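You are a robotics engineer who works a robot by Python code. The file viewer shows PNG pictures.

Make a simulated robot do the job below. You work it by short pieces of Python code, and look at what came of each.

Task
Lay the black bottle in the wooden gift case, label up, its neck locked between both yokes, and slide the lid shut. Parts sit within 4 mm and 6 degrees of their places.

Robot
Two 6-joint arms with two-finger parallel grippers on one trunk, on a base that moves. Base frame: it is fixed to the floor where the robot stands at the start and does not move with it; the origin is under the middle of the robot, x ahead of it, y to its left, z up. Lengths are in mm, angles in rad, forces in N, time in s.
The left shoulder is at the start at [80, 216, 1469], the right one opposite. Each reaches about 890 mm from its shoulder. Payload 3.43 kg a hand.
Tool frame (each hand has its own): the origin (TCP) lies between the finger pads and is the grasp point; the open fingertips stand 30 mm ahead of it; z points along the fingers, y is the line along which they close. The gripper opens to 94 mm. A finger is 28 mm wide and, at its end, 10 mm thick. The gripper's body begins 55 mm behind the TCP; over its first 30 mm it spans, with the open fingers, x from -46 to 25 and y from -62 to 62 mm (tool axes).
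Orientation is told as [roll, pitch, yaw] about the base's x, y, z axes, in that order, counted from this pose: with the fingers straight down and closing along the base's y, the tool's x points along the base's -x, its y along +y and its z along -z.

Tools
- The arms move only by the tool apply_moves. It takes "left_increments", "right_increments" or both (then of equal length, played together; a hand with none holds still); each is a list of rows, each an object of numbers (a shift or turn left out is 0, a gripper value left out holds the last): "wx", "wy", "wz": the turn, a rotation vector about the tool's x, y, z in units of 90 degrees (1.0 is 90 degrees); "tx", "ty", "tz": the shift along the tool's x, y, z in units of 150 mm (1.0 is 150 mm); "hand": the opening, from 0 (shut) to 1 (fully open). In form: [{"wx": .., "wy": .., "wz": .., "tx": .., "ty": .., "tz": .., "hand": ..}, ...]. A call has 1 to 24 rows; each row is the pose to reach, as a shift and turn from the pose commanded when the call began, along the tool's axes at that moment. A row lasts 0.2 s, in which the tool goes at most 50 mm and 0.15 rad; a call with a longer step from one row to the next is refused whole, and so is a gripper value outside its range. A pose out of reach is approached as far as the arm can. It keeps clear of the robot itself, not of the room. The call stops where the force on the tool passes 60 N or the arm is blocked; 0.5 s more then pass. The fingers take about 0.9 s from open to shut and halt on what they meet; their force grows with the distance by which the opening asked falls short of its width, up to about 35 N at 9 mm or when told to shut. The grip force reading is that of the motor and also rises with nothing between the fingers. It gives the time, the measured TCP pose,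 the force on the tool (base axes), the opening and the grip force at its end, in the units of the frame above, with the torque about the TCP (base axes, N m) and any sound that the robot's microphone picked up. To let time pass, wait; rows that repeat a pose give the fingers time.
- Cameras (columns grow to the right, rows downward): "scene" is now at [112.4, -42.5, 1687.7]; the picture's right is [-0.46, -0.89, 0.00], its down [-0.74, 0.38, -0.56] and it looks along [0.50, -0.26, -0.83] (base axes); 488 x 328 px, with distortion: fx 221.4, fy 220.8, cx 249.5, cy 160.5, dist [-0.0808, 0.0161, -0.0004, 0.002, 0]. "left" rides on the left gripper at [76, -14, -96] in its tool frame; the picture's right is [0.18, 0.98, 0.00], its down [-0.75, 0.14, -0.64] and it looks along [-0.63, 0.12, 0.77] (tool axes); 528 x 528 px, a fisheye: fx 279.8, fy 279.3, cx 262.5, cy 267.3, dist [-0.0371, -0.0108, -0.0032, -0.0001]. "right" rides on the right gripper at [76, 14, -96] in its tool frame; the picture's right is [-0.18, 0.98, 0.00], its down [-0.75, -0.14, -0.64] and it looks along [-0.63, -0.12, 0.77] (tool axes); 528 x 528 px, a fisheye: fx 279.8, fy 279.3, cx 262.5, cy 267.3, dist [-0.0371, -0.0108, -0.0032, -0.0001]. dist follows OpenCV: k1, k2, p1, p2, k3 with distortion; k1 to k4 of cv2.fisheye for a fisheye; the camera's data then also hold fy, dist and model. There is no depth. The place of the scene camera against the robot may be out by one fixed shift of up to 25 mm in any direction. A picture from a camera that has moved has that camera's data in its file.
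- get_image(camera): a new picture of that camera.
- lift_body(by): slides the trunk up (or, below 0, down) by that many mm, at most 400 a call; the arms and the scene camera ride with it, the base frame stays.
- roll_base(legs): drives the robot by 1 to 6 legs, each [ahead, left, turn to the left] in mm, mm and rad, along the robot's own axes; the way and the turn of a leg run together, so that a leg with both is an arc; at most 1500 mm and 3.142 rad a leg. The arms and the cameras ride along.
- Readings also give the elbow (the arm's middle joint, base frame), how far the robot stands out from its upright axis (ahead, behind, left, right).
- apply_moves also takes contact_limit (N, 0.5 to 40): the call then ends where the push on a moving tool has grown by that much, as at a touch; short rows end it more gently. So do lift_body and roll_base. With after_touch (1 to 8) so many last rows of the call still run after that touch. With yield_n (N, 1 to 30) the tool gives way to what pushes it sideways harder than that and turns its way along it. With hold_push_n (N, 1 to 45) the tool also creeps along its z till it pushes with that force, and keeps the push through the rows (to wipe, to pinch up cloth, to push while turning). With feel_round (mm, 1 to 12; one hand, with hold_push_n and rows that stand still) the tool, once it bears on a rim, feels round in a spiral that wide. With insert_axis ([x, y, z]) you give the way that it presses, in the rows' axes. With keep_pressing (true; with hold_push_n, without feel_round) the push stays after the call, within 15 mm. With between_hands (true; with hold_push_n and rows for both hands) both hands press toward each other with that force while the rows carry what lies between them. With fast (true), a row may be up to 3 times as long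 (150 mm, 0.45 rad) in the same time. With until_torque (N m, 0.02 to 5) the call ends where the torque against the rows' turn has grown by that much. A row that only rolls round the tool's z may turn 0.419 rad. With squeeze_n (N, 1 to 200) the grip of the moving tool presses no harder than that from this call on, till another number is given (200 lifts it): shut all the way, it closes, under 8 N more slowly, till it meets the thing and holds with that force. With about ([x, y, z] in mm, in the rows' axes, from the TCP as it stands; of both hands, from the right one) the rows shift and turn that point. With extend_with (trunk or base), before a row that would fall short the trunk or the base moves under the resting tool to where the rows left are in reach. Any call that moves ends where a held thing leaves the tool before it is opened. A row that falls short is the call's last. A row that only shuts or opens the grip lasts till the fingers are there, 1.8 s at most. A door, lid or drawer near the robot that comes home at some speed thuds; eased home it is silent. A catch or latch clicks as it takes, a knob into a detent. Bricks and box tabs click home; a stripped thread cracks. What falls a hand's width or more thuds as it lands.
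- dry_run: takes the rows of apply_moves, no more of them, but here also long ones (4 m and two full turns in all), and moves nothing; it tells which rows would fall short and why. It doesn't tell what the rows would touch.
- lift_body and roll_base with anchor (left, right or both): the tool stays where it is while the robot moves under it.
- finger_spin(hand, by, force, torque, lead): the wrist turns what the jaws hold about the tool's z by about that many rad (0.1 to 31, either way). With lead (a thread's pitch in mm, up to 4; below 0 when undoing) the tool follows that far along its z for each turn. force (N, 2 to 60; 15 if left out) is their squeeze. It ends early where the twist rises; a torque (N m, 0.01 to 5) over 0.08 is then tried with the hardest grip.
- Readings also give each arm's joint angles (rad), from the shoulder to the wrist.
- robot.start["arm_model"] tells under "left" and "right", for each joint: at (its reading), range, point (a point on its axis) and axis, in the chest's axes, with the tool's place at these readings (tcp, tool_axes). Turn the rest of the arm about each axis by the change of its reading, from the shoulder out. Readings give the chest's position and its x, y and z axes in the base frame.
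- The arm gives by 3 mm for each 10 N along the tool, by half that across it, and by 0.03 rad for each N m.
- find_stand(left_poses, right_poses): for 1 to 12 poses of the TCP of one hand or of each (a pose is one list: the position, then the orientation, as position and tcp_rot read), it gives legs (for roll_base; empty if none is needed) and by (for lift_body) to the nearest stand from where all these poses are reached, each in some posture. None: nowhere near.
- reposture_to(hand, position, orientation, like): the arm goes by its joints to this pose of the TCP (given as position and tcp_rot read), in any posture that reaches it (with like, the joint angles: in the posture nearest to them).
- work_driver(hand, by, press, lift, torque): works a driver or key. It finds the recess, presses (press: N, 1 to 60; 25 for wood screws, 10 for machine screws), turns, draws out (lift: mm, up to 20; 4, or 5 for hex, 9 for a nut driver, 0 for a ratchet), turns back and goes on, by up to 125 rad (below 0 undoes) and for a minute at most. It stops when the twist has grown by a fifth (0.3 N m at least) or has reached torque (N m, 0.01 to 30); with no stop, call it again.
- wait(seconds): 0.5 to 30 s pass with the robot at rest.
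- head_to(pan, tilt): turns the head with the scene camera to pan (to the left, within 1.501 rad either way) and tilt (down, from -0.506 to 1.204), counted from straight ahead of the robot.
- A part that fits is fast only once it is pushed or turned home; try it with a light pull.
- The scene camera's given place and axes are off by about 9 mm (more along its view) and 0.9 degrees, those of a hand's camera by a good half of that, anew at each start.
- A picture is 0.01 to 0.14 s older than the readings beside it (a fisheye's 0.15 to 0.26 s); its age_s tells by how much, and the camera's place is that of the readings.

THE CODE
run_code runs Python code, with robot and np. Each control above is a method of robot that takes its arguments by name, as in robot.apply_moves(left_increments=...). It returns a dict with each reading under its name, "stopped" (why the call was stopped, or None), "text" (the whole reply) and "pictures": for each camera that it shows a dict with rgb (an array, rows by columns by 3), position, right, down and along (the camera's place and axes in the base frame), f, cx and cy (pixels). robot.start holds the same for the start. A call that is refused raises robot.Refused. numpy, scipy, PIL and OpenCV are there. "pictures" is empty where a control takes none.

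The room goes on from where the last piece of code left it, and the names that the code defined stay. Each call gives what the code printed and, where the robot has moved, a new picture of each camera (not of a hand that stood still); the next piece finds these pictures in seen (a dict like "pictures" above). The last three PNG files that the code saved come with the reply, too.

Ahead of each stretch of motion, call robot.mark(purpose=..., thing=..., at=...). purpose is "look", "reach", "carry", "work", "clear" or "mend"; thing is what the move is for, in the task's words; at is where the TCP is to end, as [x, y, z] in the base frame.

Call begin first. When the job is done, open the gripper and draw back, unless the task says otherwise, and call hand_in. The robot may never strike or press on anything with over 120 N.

Request:
begin()

```text
The code runs in /workdir/runs/start0.
t: 0.0
left_position: [636.3, -47.8, 1142.3]
left_tcp_rot: [0.0, 0.0, -0.001]
left_force: [0.9, 0.2, -1.1]
left_torque: [-0.01, -0.02, -0.02]
left_finger_gap: 93.9
left_grip_force: 0.0
left_joint angles: [-0.442, 0.89, 0.0, 1.044, 0.0, -1.934, 0.442]
left_elbow: [355.7, 83.5, 1270.9]
right_position: [295.7, -392.4, 1000.0]
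right_tcp_rot: [-0.001, -0.001, 0.0]
right_force: [-0.1, 0.4, -0.9]
right_torque: [0.05, 0.01, 0.0]
right_finger_gap: 93.9
right_grip_force: 0.1
right_joint angles: [0.688, -0.169, 0.0, 2.175, -0.002, -2.004, -0.689]
right_elbow: [62.3, -198.9, 1103.8]
trunk travel left (down, up): [-800.0, 40.0]
robot x, y, heading: [4.2, 3.0, -0.0]
stands out: [687.0, 333.0, 309.0, 455.0]
chest position: [1.1, 0.6, 1468.4]
chest axes: [[1.0, 0.0, -0.0002], [0.0, 1.0, 0.0001], [0.0002, -0.0001, 1.0]]
head pan, tilt: [-0.476, 0.976]
at 0 s; pictures: scene, right, left
```

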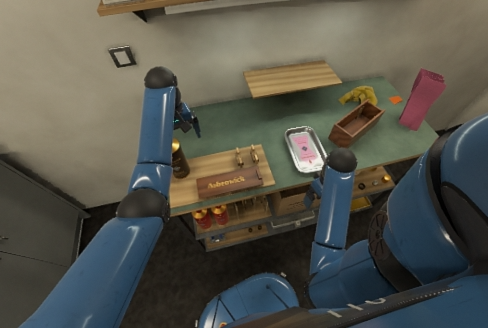

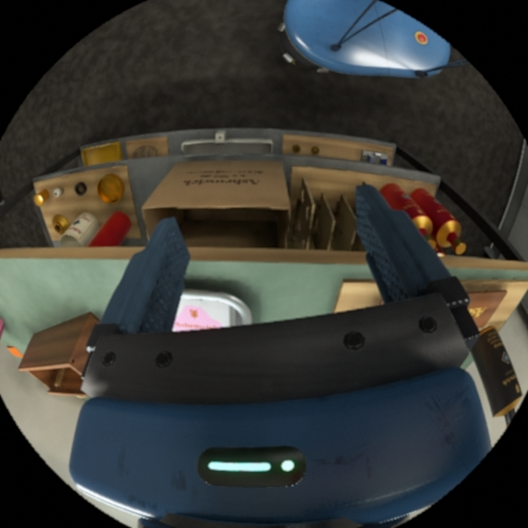

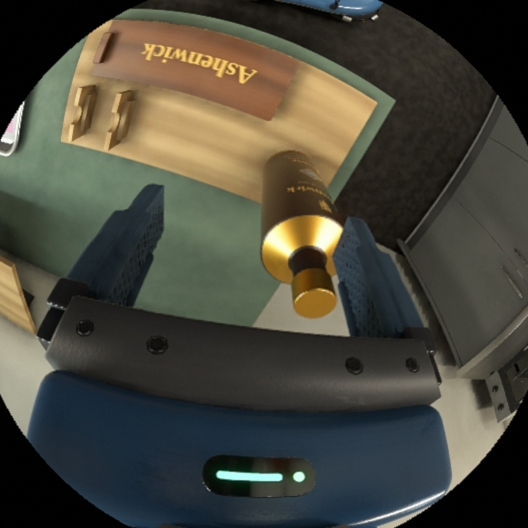

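```python
import cv2, json
from PIL import Image
print(robot.start.keys())
for k,v in robot.start['pictures'].items():
    print(k, {a:(b if a!='rgb' else b.shape) for a,b in v.items()})
print(robot.start['arm_model'])
def save(img,name,scale=1,crop=None):
    if crop is not None:
        x0,y0,x1,y1=crop; img=img[y0:y1,x0:x1]
    im=cv2.resize(np.ascontiguousarray(img),None,fx=scale,fy=scale,interpolation=cv2.INTER_CUBIC)
    Image.fromarray(im).save(name)
P=robot.start['pictures']
save(P['scene']['rgb'],'s.png',4,(150,40,460,260))
save(P['left']['rgb'],'l.png',2)
save(P['right']['rgb'],'r.png',2)
```

```text
dict_keys(['stopped', 'text', 't', 'left_position', 'left_tcp_rot', 'left_force', 'left_torque', 'left_finger_gap', 'left_grip_force', 'left_joint angles', 'left_elbow', 'right_position', 'right_tcp_rot', 'right_force', 'right_torque', 'right_finger_gap', 'right_grip_force', 'right_joint angles', 'right_elbow', 'trunk travel left (down, up)', 'robot x, y, heading', 'stands out', 'chest position', 'chest axes', 'head pan, tilt', 'pictures', 'arm_model'])
scene {'position': array([ 112.4,  -42.5, 1687.7]), 'right': array([-0.4583, -0.8888,  0.    ]), 'down': array([-0.7365,  0.3797, -0.5598]), 'along': array([ 0.4975, -0.2565, -0.8286]), 'f': 221.4, 'cx': 249.5, 'cy': 160.5, 'fy': 220.8, 'dist': array([-0.0808,  0.0161, -0.0004,  0.002 ,  0.    ]), 'model': 'radial', 'age_s': 0.03, 'rgb': (328, 488, 3)}
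right {'position': array([ 217.8, -377.8, 1096.6]), 'right': array([ 0.1821,  0.9833, -0.001 ]), 'down': array([ 0.7532, -0.1388,  0.643 ]), 'along': array([ 0.6321, -0.1178, -0.7659]), 'f': 279.8, 'cx': 262.5, 'cy': 267.3, 'fy': 279.3, 'dist': array([-0.0371, -0.0108, -0.0032, -0.0001]), 'model': 'fisheye', 'age_s': 0.201, 'rgb': (528, 528, 3)}
left {'position': array([ 557.3,  -62.4, 1237.5]), 'right': array([-1.851e-01,  9.827e-01, -7.000e-04]), 'down': array([0.7526, 0.1423, 0.6428]), 'along': array([ 0.6318,  0.1185, -0.766 ]), 'f': 279.8, 'cx': 262.5, 'cy': 267.3, 'fy': 279.3, 'dist': array([-0.0371, -0.0108, -0.0032, -0.0001]), 'model': 'fisheye', 'age_s': 0.168, 'rgb': (528, 528, 3)}
{'left': {'at': [-0.44209, 0.89012, 0.0, 1.04353, -0.00035, -1.93365, 0.44192], 'range': [[-1.8675, 1.8675], [-1.15192, 2.16421], [0.0, 0.0], [0.03491, 2.56563], [-2.86234, 2.86234], [-2.00713, 2.00713], [-3.00197, 3.00197]], 'point': [[79.7, 215.8, 102.1], [79.7, 215.8, 0.2], [156.1, 179.6, -68.2], [355.4, 85.3, -199.1], [453.1, 39.0, -197.5], [635.6, -47.4, -120.8], [635.6, -47.4, -190.8]], 'axis': [[-0.0002, 0.0001, 1.0], [-0.4278, -0.9039, 0.0], [0.0, 0.0, 0.0], [-0.4278, -0.9039, 0.0], [-0.8449, 0.3999, -0.3552], [-0.4277, -0.9039, -0.0003], [-0.0004, -0.0002, 1.0]], 'slides': [False, False, False, False, False, False, False], 'tcp': [635.6, -47.3, -325.8], 'tool_axes': [[-1.0, 0.0001, -0.0004], [0.0001, 1.0, 0.0002], [0.0004, 0.0002, -1.0]]}, 'right': {'at': [0.68749, -0.17017, 0.0, 2.17451, -0.00105, -2.00346, -0.68853], 'range': [[-1.8675, 1.8675], [-1.15192, 2.16421], [0.0, 0.0], [0.03491, 2.56563], [-2.86234, 2.86234], [-2.00713, 2.00713], [-3.00197, 3.00197]], 'point': [[79.7, -215.5, 102.1], [79.7, -215.5, 0.2], [65.5, -203.8, -106.9], [60.5, -199.7, -363.2], [143.8, -268.1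, -354.1], [295.2, -392.5, -263.3], [295.3, -392.6, -333.3]], 'axis': [[0.0002, -0.0001, -1.0], [-0.6346, -0.7729, -0.0001], [0.0, 0.0, 0.0], [-0.6346, -0.7729, -0.0001], [0.7012, -0.5758, 0.4204], [-0.6349, -0.7726, 0.0009], [0.0003, -0.0015, -1.0]], 'slides': [False, False, False, False, False, False, False], 'tcp': [295.3, -392.8, -468.3], 'tool_axes': [[-1.0, -0.0007, -0.0003], [-0.0007, 1.0, -0.0015], [0.0003, -0.0015, -1.0]]}}
at 0 s; pictures: s.png, l.png, r.png
```

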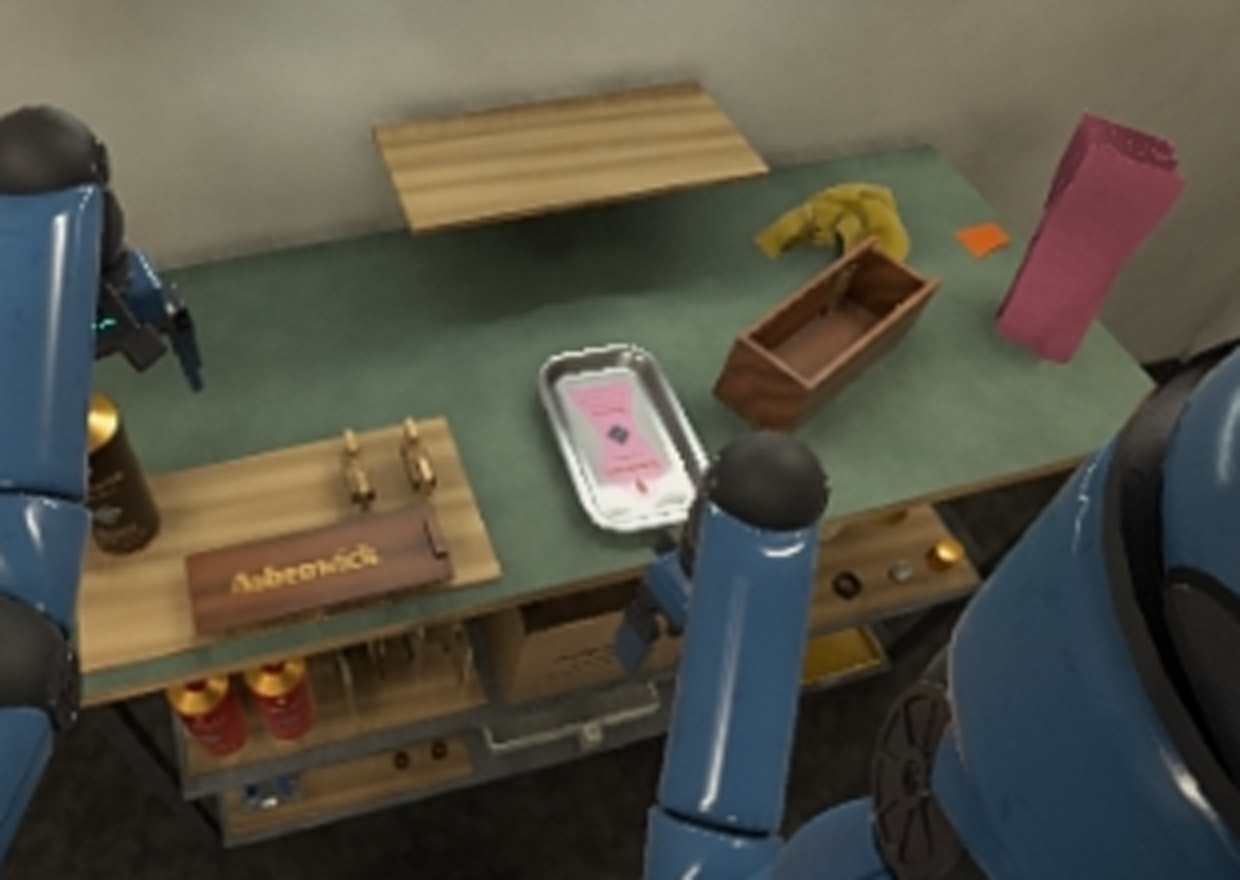

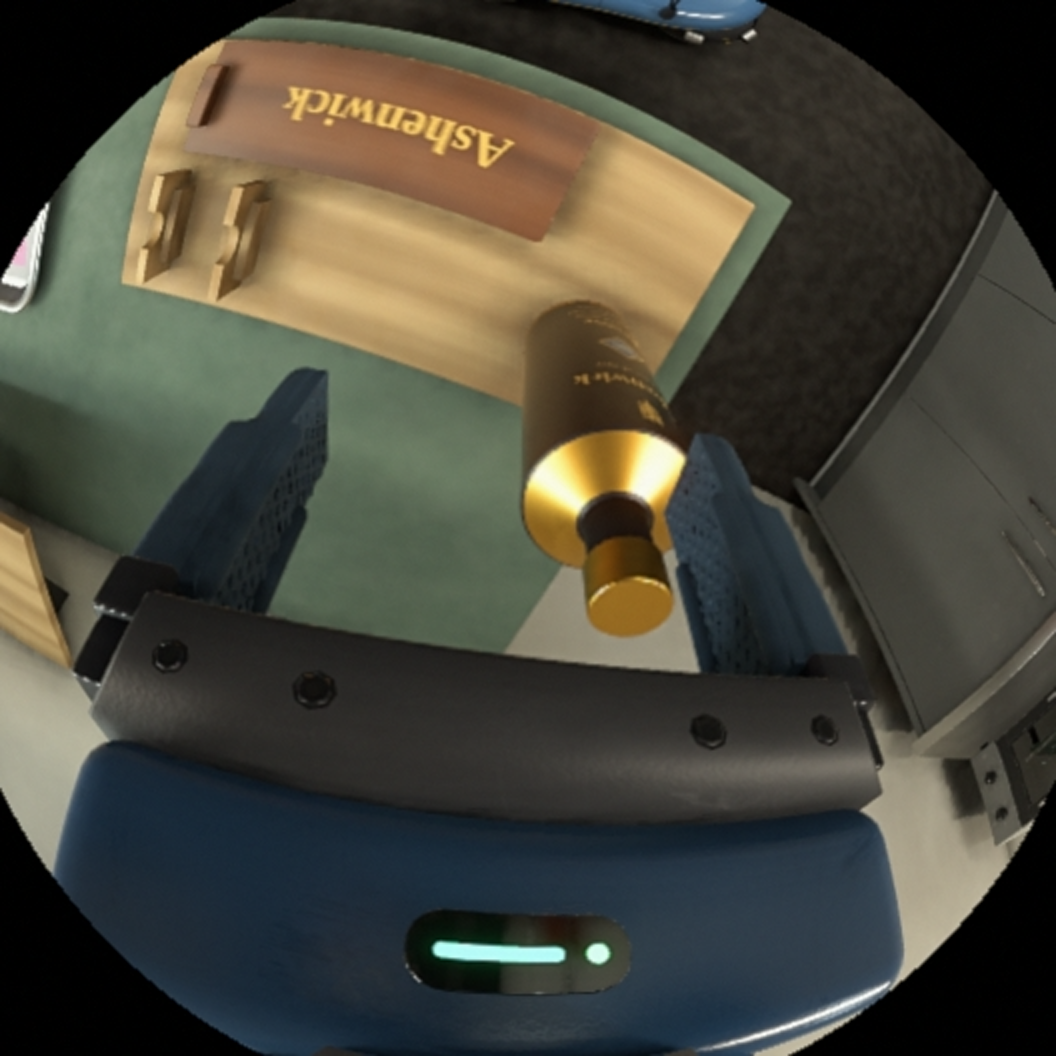

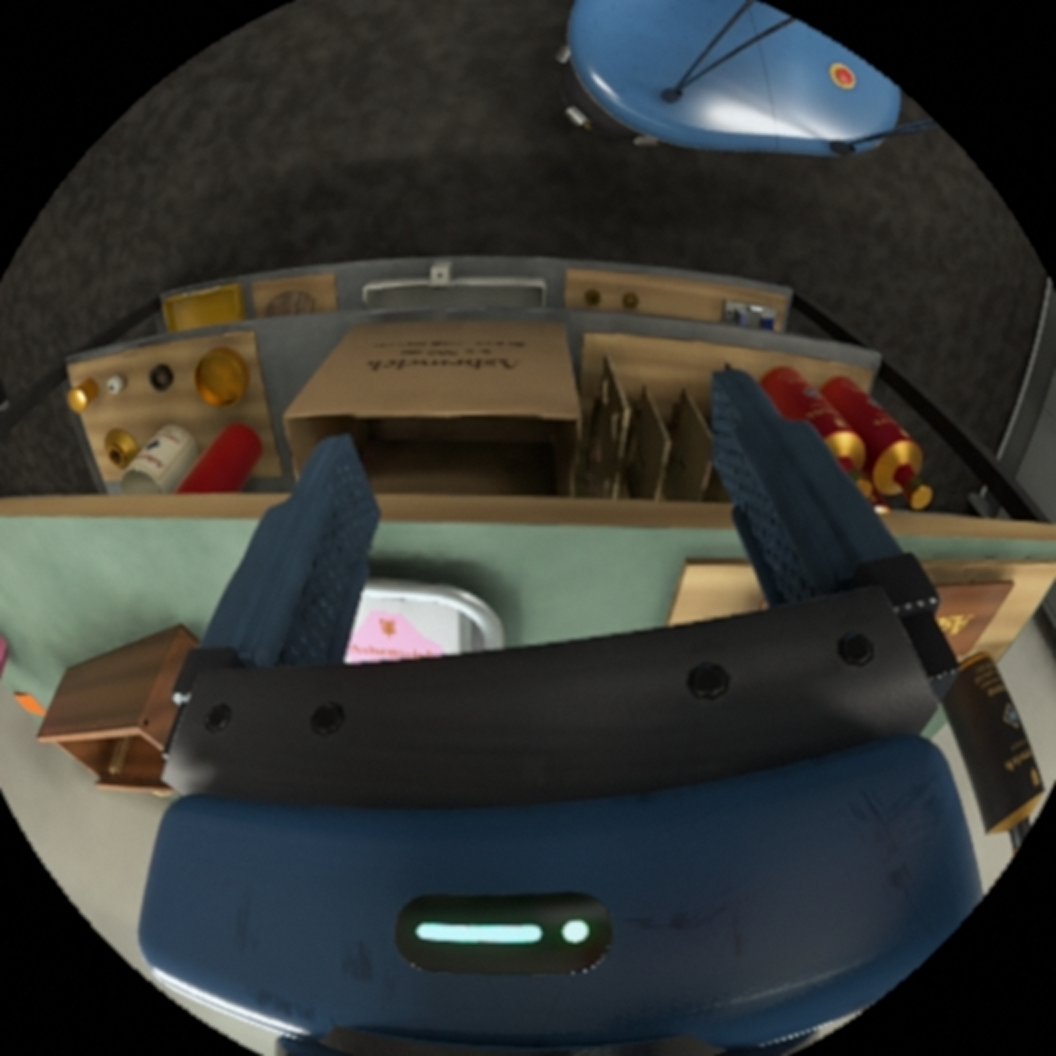

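```python
from scipy.spatial.transform import Rotation as Rot
from scipy.optimize import least_squares
np.set_printoptions(precision=2,suppress=True)
def Rcam(p):
    R=np.stack([p['right'],p['down'],p['along']],1).astype(float)
    u,s,vt=np.linalg.svd(R); return u@vt
def Kof(p): return np.array([[p['f'],0,p['cx']],[0,p.get('fy',p['f']),p['cy']],[0,0,1.]])
def rays(p,uv):
    uv=np.asarray(uv,float).reshape(-1,1,2)
    if p['model']=='fisheye':
        x=(uv[:,0,0]-p['cx'])/p['f']; y=(uv[:,0,1]-p['cy'])/p['fy']
        td=np.hypot(x,y); k=p['dist']; th=td.copy()
        for _ in range(20):
            f=th*(1+k[0]*th**2+k[1]*th**4+k[2]*th**6+k[3]*th**8)-td
            df=1+3*k[0]*th**2+5*k[1]*th**4+7*k[2]*th**6+9*k[3]*th**8
            th=th-f/df
        s=np.sin(th)/np.maximum(td,1e-9)
        d=np.stack([x*s,y*s,np.cos(th)],1)
    else:
        n=cv2.undistortPointsIter(uv,Kof(p),np.array(p['dist'],float),None,None,(cv2.TERM_CRITERIA_COUNT|cv2.TERM_CRITERIA_EPS,100,1e-9)).reshape(-1,2)
        d=np.c_[n,np.ones(len(n))]; d/=np.linalg.norm(d,axis=1)[:,None]
    return d@Rcam(p).T
def proj(p,X):
    X=np.asarray(X,float).reshape(-1,3)
    c=(X-p['position'])@Rcam(p)
    k=p['dist']
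    if p['model']=='fisheye':
        r=np.hypot(c[:,0],c[:,1]); th=np.arctan2(r,c[:,2])
        td=th*(1+k[0]*th**2+k[1]*th**4+k[2]*th**6+k[3]*th**8)
        s=td/np.maximum(r,1e-9); x=c[:,0]*s;y=c[:,1]*s
    else:
        a=c[:,0]/c[:,2]; b=c[:,1]/c[:,2]; r2=a*a+b*b
        g=1+k[0]*r2+k[1]*r2**2+k[4]*r2**3
        x=a*g+2*k[2]*a*b+k[3]*(r2+2*a*a); y=b*g+k[2]*(r2+2*b*b)+2*k[3]*a*b
    return np.stack([x*p['f']+p['cx'],y*p['fy']+p['cy']],1)
def onz(p,uv,z):
    d=rays(p,uv); t=(z-p['position'][2])/d[:,2]; return p['position']+d*t[:,None]
def tri(obs):
    A=np.zeros((3,3));b=np.zeros(3)
    for p,uv in obs:
        d=rays(p,uv)[0]; M=np.eye(3)-np.outer(d,d); A+=M; b+=M@p['position']
    X=np.linalg.solve(A,b)
    return X,[np.round(proj(p,X)[0]-np.array(uv),1) for p,uv in obs]
def avg(cam,n=8):
    ims=[]
    for i in range(n):
        p=robot.get_image(camera=cam)['pictures'][cam]; ims.append(p['rgb'].astype(float))
    p=dict(p); p['rgb']=np.clip(np.mean(ims,0)+.5,0,255).astype(np.uint8); return p
def view(p,name,crop=None,scale=4,step=20,gamma=1.0,pts=None,lines=None):
    img=p['rgb']; H,W=img.shape[:2]
    if crop is None: crop=(0,0,W,H)
    x0,y0,x1,y1=crop
    im=(255*(img[y0:y1,x0:x1]/255.)**gamma).astype(np.uint8)
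    im=cv2.resize(im,None,fx=scale,fy=scale,interpolation=cv2.INTER_CUBIC)
    f=lambda u,v:(int(round((u-x0+.5)*scale-.5)),int(round((v-y0+.5)*scale-.5)))
    if step:
        for x in range((x0//step+1)*step,x1,step):
            X=f(x,0)[0]; cv2.line(im,(X,0),(X,8),(255,255,0),1); cv2.putText(im,str(x),(X-12,20),0,.4,(255,255,0),1)
        for y in range((y0//step+1)*step,y1,step):
            Y=f(0,y)[1]; cv2.line(im,(0,Y),(8,Y),(255,255,0),1); cv2.putText(im,str(y),(10,Y+4),0,.4,(255,255,0),1)
        for x in range((x0//step+1)*step,x1,step):
            for y in range((y0//step+1)*step,y1,step):
                cv2.circle(im,f(x,y),1,(0,255,255),-1)
    if lines is not None:
        for L in lines:
            L=np.asarray(L,float)
            for a,b in zip(L[:-1],L[1:]):
                q=proj(p,a+(b-a)*np.linspace(0,1,12)[:,None])
                cv2.polylines(im,[np.array([f(*t) for t in q],np.int32)],False,(0,255,0),1,cv2.LINE_AA)
    if pts is not None:
        for q in proj(p,pts): cv2.drawMarker(im,f(*q),(255,0,255),cv2.MARKER_CROSS,10,1)
    Image.fromarray(im).save(name)
S0=avg('scene',6); L0=avg('left',6); R0=avg('right',6)
print(S0['position'],L0['position'],R0['position'])
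view(S0,'s1.png',(160,130,290,215),9,10)
view(S0,'s2.png',(315,80,405,160),12,10,gamma=.7)
view(L0,'l1.png',(50,0,190,170),6,10)
```

```text
[ 112.4  -42.5 1687.7] [ 557.3  -62.4 1237.5] [ 217.8 -377.8 1096.6]
at 0 s; pictures: s1.png, s2.png, l1.png
```

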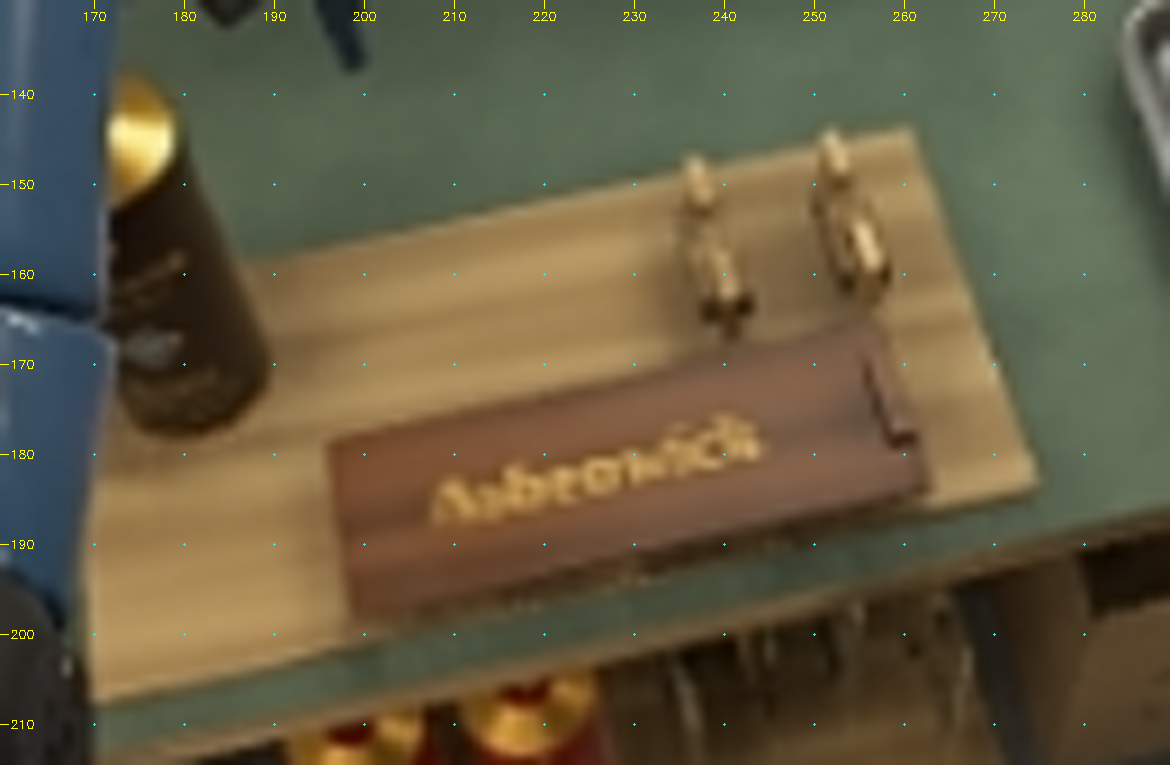

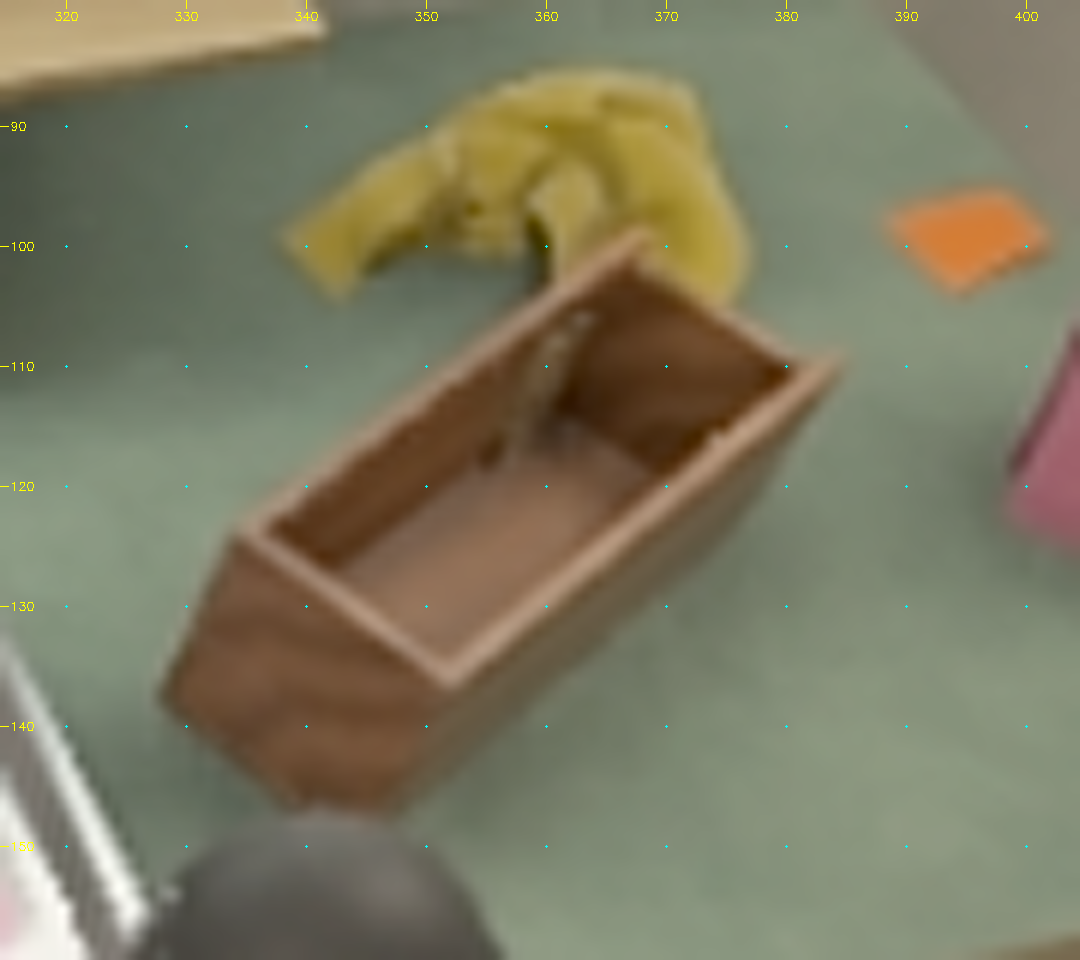

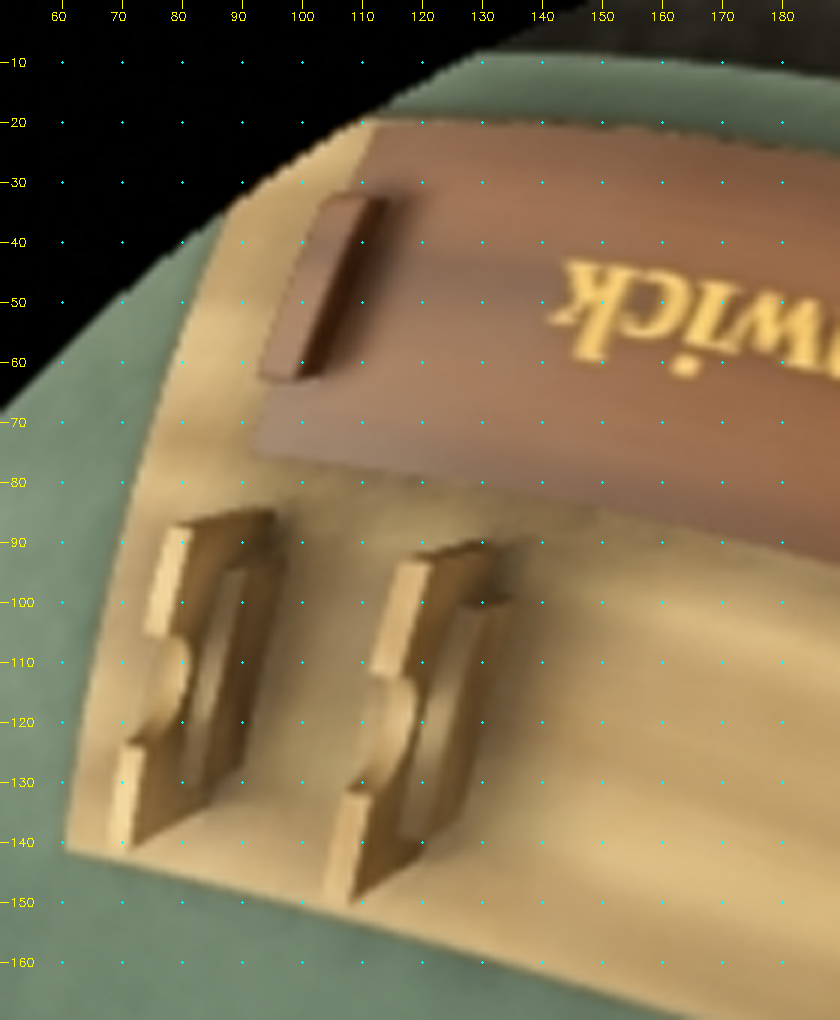

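```python
view(L0,'l2.png',(230,40,410,330),4,20)
view(R0,'r1.png',(0,290,130,420),8,10,gamma=.8)
view(R0,'r2.png',(320,250,528,440),5,20,gamma=.8)
for n,s,l in [('board far right',(260.7,143.7),(60.5,141.5)),('lid far left',(195.8,178.7),(271,120)),('lid near left',(198.7,198.3),(300,62)),('lid far right',(257,164.7),(92,75.5)),
  ('yoke1 far top',(236.5,147),(106,150)),('yoke2 far top',(251.6,144),(70,141))]:
    print(n,tri([(S0,s),(L0,l)]))
print('board near right',tri([(S0,(275,183.5)),(R0,(343,281))]))
```

```text
board far right (array([ 670.76, -389.49,  853.35]), [array([-0.2,  1. ]), array([-1.8,  2.1])])
lid far left (array([611.  , -45.88, 893.22]), [array([-0.9,  0.2]), array([-3.1, -1. ])])
lid near left (array([527.35, -26.34, 883.37]), [array([-0.9,  0.2]), array([-2.7, -1. ])])
lid far right (array([ 559.52, -306.98,  879.19]), [array([-0.5,  1.1]), array([-3.1,  1.9])])
yoke1 far top (array([ 674.46, -264.71,  897.33]), [array([-0.4,  1.1]), array([-2.8,  2.3])])
yoke2 far top (array([ 659.34, -333.78,  895.6 ]), [array([-0.3,  1.1]), array([-2.4,  2.5])])
board near right (array([ 444.37, -330.32,  874.33]), [array([-0.4,  1.5]), array([-2.8,  4.9])])
at 0 s; pictures: l2.png, r1.png, r2.png
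```

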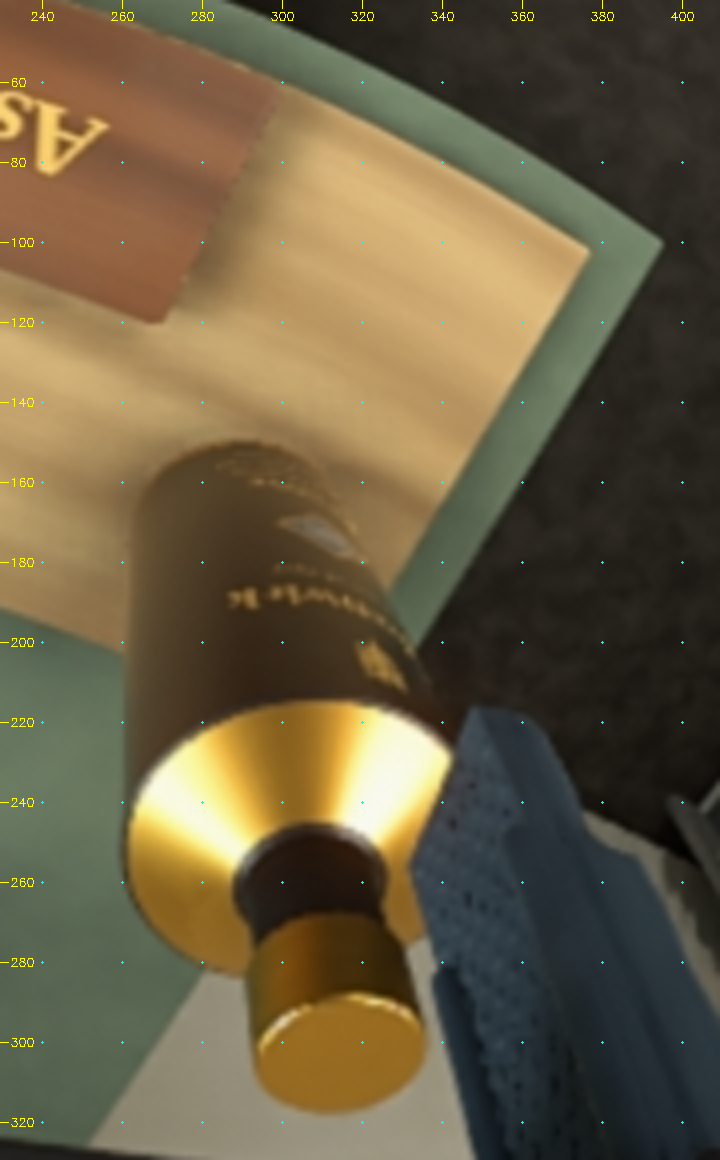

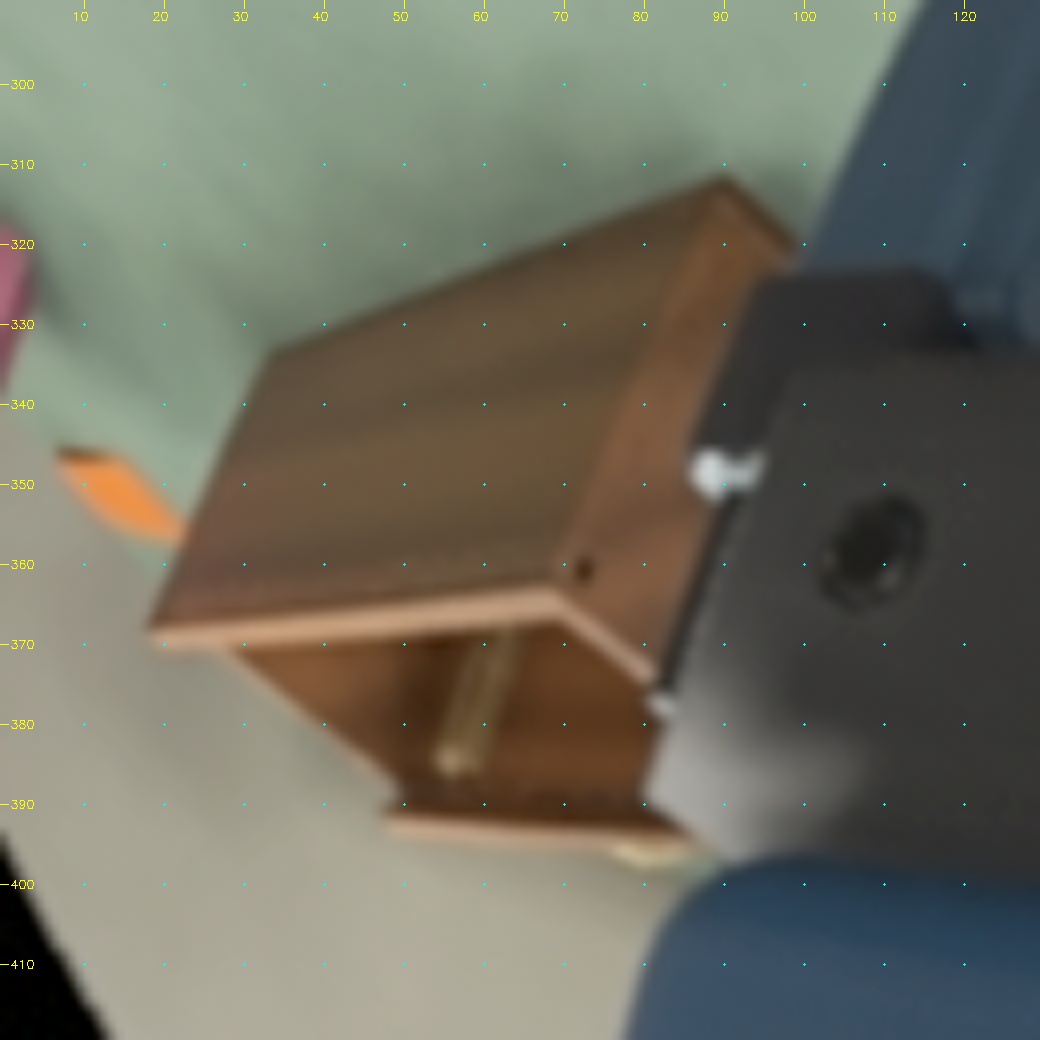

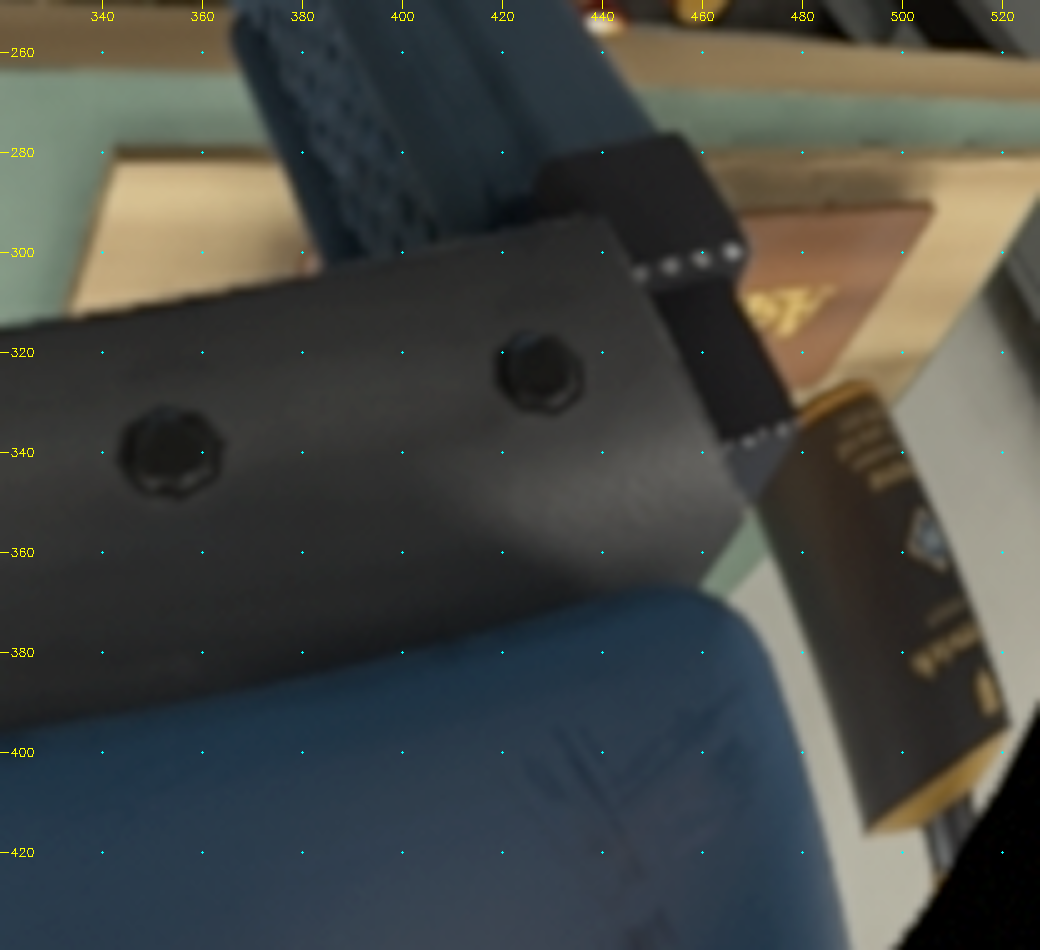

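```python
for n,s,r in [('B',(352,137),(69,363)),('C',(385,109.3),(18,368)),('D',(367.5,98),(47.5,394)),('Cbot',(374.5,124.5),(33,333.5)),('note',(402,99.5),(6.5,346)),('lid near left',(198.7,198.3),(506,291.5))]:
    print(n,tri([(S0,s),(R0,r)]))
print('lid near left L-R',tri([(L0,(300,62)),(R0,(506,291.5))]))
print('diamond L-R',tri([(L0,(309,173)),(R0,(505,357))]))
print('crest L-R',tri([(L0,(325,206)),(R0,(517,388))]))
print('box top at z=955',onz(S0,[(334,123.5),(352,137),(385,109.3),(367.5,98)],955))
print('box bottom',onz(S0,[(327.7,137.7),(374.5,124.5)],855))
view(S0,'s1.png',(230,40,470,200),5,20)
print('table corners',onz(S0,[(383,77),(438,137),(170,213),(190,108)],855))
print(onz(L0,[(395,100.5),(377,102),(251,326)],855))
```

```text
B (array([ 464.76, -721.59,  950.11]), [array([-2.1, -0.2]), array([-5. , -1.3])])
C (array([  528.25, -1004.28,   947.55]), [array([-1.6, -0.5]), array([-2.5, -1.5])])
D (array([ 623.02, -973.96,  955.81]), [array([-1.3, -0.2]), array([-2.2, -0.8])])
Cbot (array([ 525.04, -994.74,  844.56]), [array([-1.2, -0.3]), array([-1.9, -1.1])])
note (array([  600.99, -1306.24,   842.59]), [array([-1.3, -0.4]), array([-1.5, -1.2])])
lid near left (array([521.77, -27.91, 884.34]), [array([-0.1,  1.1]), array([-0.9,  2.4])])
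lid near left L-R (array([525.79, -20.71, 878.1 ]), [array([ 1.6, -0.8]), array([-0.9,  0.7])])
diamond L-R (array([650.19,  11.39, 947.1 ]), [array([ 4. , -2.2]), array([-1.9,  1.6])])
crest L-R (array([ 651.28,   14.52, 1024.23]), [array([ 5. , -2.7]), array([-1.9,  1.7])])
box top at z=955 [[ 557.32 -705.6   955.  ]
 [ 457.45 -724.81  955.  ]
 [ 518.05 -999.64  955.  ]
 [ 619.62 -980.47  955.  ]]
box bottom [[ 556.69 -704.86  855.  ]
 [ 515.2  -986.99  855.  ]]
table corners [[  796.21 -1355.85   855.  ]
 [  296.51 -1233.16   855.  ]
 [  532.99    95.87   855.  ]
 [ 1071.38  -169.69   855.  ]]
[[ 535.96  123.34  855.  ]
 [ 549.38   97.07  855.  ]
 [1044.47    3.21  855.  ]]
at 0 s; pictures: s1.png
```

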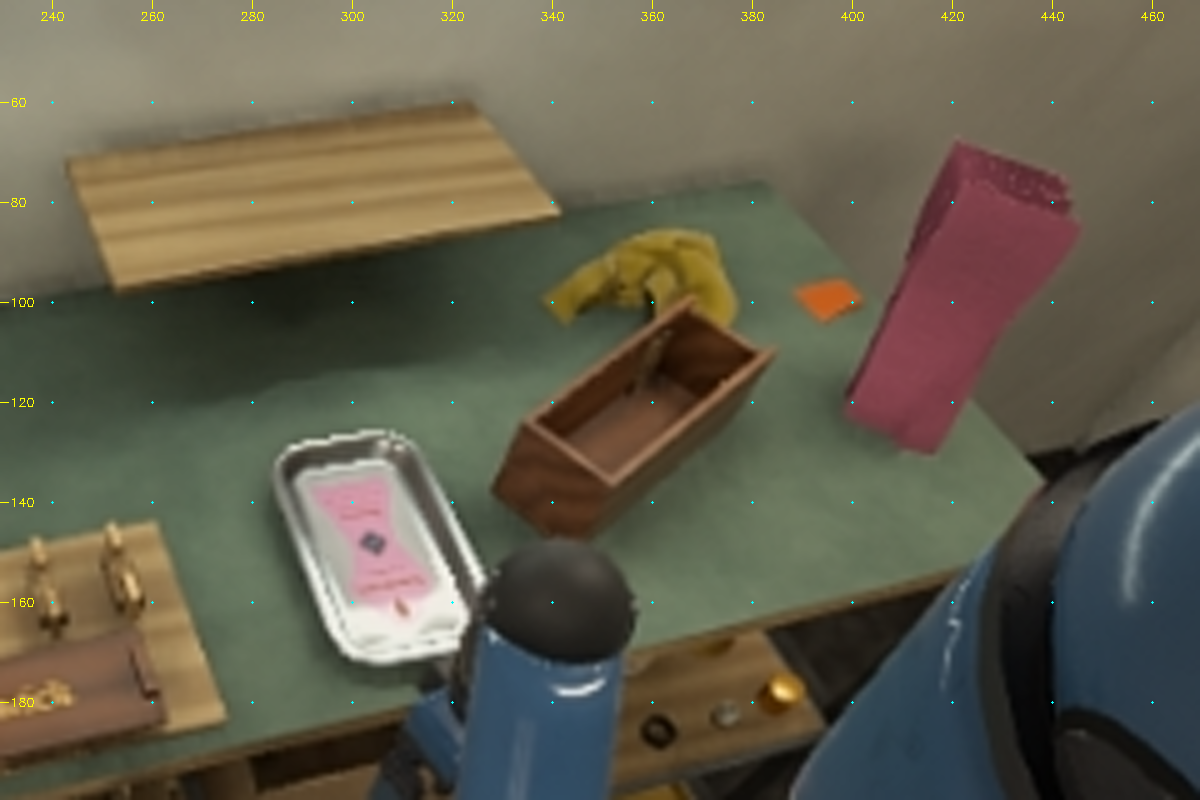

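```python
def onplane(p,uv,n,c):
    d=rays(p,uv); n=np.asarray(n,float); t=(c-n@p['position'])/(d@n); return p['position']+d*t[:,None]
nT=np.array([np.cos(np.radians(-10)),np.sin(np.radians(-10)),0]); uT=np.array([-nT[1],nT[0],0])
def nu(X): X=np.asarray(X,float).reshape(-1,3); return np.c_[X@nT,X@uT,X[:,2]]
print('table edge R',nu(onz(R0,[(5,259),(120,259),(250,261),(360,263.5),(520,269)],852)))
print('table edge L',nu(onz(L0,[(395,100.5),(330,62),(135,8.5),(251,326)],852)))
print('shelf back',nu(onplane(S0,[(243,71),(323,60)],nT,1060)))
zs=onplane(S0,[(243,71),(323,60)],nT,1060)[:,2].mean()
print('shelf front',nu(onz(S0,[(252.5,97),(341,82)],zs)), 'L',tri([(S0,(252.5,97)),(L0,(12,265))]))
print('bag base',nu(onz(S0,[(398.5,122),(416,130)],852)), onz(S0,[(398.5,122),(416,130)],852))
for z in (1050,1100,1150): print('bag top',z,nu(onz(S0,[(421,67.5),(442.5,75),(445.5,85),(424,76)],z)))
print('cloth',onz(S0,[(338,99),(343,104),(376,103),(372,87),(360,85)],865))
print('tray',nu(onz(S0,[(285,130),(311,126),(300,172),(326,165)],875)))
print('yoke2 bottom near',nu(onz(L0,[(95.5,84.5),(132,90)],860)))
for z in (890,895,900,905): print(z,nu(onz(L0,[(78.5,87.3),(82,87.3),(68,140.5),(71.5,141),(77.5,105.5),(73.5,123)],z)).round(1).tolist())
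for z in (1030,1040,1050): print('shoulder',z,onz(L0,[(260.5,250),(305,214.5),(342,230),(290,283.5)],z).round(1).tolist())
print('bottle base',onz(L0,[(263,170),(290,149.5),(310,160)],860))
print('base',tri([(S0,(229,316)),(R0,(421,38))]))
for z in (100,200,300): print(onz(R0,[(370,76),(420,77),(320,70),(289,58)],z).round(0).tolist(), onz(S0,[(255,273),(284,274),(299,304)],z).round(0).tolist())
print('low shelf', tri([(S0,(207,251)),(R0,(397,145))]), tri([(S0,(196,239)),(R0,(441,177))]))
```

```text
table edge R [[ 463.23 -781.15  852.  ]
 [ 470.67 -512.09  852.  ]
 [ 476.09 -350.18  852.  ]
 [ 480.45 -221.    852.  ]
 [ 493.03  127.93  852.  ]]
table edge L [[ 505.98  215.94  852.  ]
 [ 502.29  107.84  852.  ]
 [ 484.52 -182.95  852.  ]
 [1031.71  185.7   852.  ]]
shelf back [[1060.   -281.1  1038.21]
 [1060.   -732.29 1021.16]]
shelf front [[ 867.78 -269.42 1029.68]
 [ 851.19 -715.09 1029.68]] L (array([ 821.68, -425.52, 1009.95]), [array([0.4, 1. ]), array([-0.3,  2.9])])
bag base [[  658.52 -1027.52   852.  ]
 [  582.5  -1083.11   852.  ]] [[  470.09 -1126.26   852.  ]
 [  385.57 -1167.81   852.  ]]
bag top 1050 [[  826.66 -1184.46  1050.  ]
 [  742.7  -1252.53  1050.  ]
 [  672.18 -1200.43  1050.  ]
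 [  761.02 -1143.44  1050.  ]]
bag top 1100 [[  771.1  -1093.34  1100.  ]
 [  693.72 -1156.07  1100.  ]
 [  628.73 -1108.06  1100.  ]
 [  710.61 -1055.54  1100.  ]]
bag top 1150 [[  715.54 -1002.22  1150.  ]
 [  644.75 -1059.62  1150.  ]
 [  585.29 -1015.69  1150.  ]
 [  660.2   -967.64  1150.  ]]
cloth [[  750.88  -932.73   865.  ]
 [  705.76  -930.29   865.  ]
 [  628.45 -1109.32   865.  ]
 [  744.55 -1196.47   865.  ]
 [  791.17 -1141.98   865.  ]]
tray [[ 763.39 -405.14  875.  ]
 [ 750.15 -540.12  875.  ]
 [ 520.88 -374.59  875.  ]
 [ 519.36 -499.81  875.  ]]
yoke2 bottom near [[ 617.95 -201.24  860.  ]
 [ 620.93 -133.94  860.  ]]
890 [[618.8, -213.6, 890.0], [618.6, -206.6, 890.0], [704.7, -218.0, 890.0], [704.6, -210.5, 890.0], [647.3, -208.3, 890.0], [675.3, -210.8, 890.0]]
895 [[617.9, -210.0, 895.0], [617.8, -203.1, 895.0], [702.6, -214.4, 895.0], [702.5, -207.0, 895.0], [646.0, -204.8, 895.0], [673.7, -207.2, 895.0]]
900 [[617.1, -206.4, 900.0], [616.9, -199.6, 900.0], [700.5, -210.7, 900.0], [700.5, -203.4, 900.0], [644.8, -201.2, 900.0], [672.0, -203.7, 900.0]]
905 [[616.2, -202.8, 905.0], [616.1, -196.2, 905.0], [698.4, -207.1, 905.0], [698.4, -199.9, 905.0], [643.5, -197.7, 905.0], [670.3, -200.1, 905.0]]
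shoulder 1030 [[708.3, -36.0, 1030.0], [663.9, -5.6, 1030.0], [672.0, 31.9, 1030.0], [744.5, 1.3, 1030.0]]
shoulder 1040 [[701.0, -37.2, 1040.0], [658.8, -8.4, 1040.0], [666.5, 27.3, 1040.0], [735.5, -1.7, 1040.0]]
shoulder 1050 [[693.8, -38.5, 1050.0], [653.7, -11.1, 1050.0], [660.9, 22.8, 1050.0], [726.5, -4.8, 1050.0]]
bottle base [[691.87 -36.6  860.  ]
 [653.78  -6.07 860.  ]
 [662.86  25.02 860.  ]]
base (array([106.13,  68.58, 396.4 ]), [array([1.1, 1.4]), array([1.3, 2.5])])
[[244.0, 0.0, 100.0], [231.0, 218.0, 100.0], [218.0, -181.0, 100.0], [161.0, -279.0, 100.0]] [[258.0, -157.0, 100.0], [165.0, -322.0, 100.0], [-26.0, -313.0, 100.0]]
[[242.0, -38.0, 200.0], [230.0, 158.0, 200.0], [218.0, -201.0, 200.0], [167.0, -289.0, 200.0]] [[249.0, -150.0, 200.0], [162.0, -305.0, 200.0], [-17.0, -296.0, 200.0]]
[[239.0, -76.0, 300.0], [229.0, 98.0, 300.0], [218.0, -221.0, 300.0], [172.0, -299.0, 300.0]] [[240.0, -143.0, 300.0], [158.0, -287.0, 300.0], [-9.0, -279.0, 300.0]]
low shelf (array([512.54,  67.43, 155.31]), [array([0.2, 0.5]), array([0. , 0.9])]) (array([518.79,  77.32, 453.45]), [array([0.2, 1. ]), array([-0.2,  1.8])])
at 0 s; pictures: none, as the robot has not moved
```

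```python
view(R0,'r1.png',(70,200,220,380),6,10,gamma=.55)
view(R0,'r2.png',(335,170,485,360),6,10,gamma=.55)
a=Image.open('r1.png')
view(L0,'l1.png',(20,170,190,360),6,10,gamma=.55)
```

```text
at 0 s; pictures: r1.png, r2.png, l1.png
```

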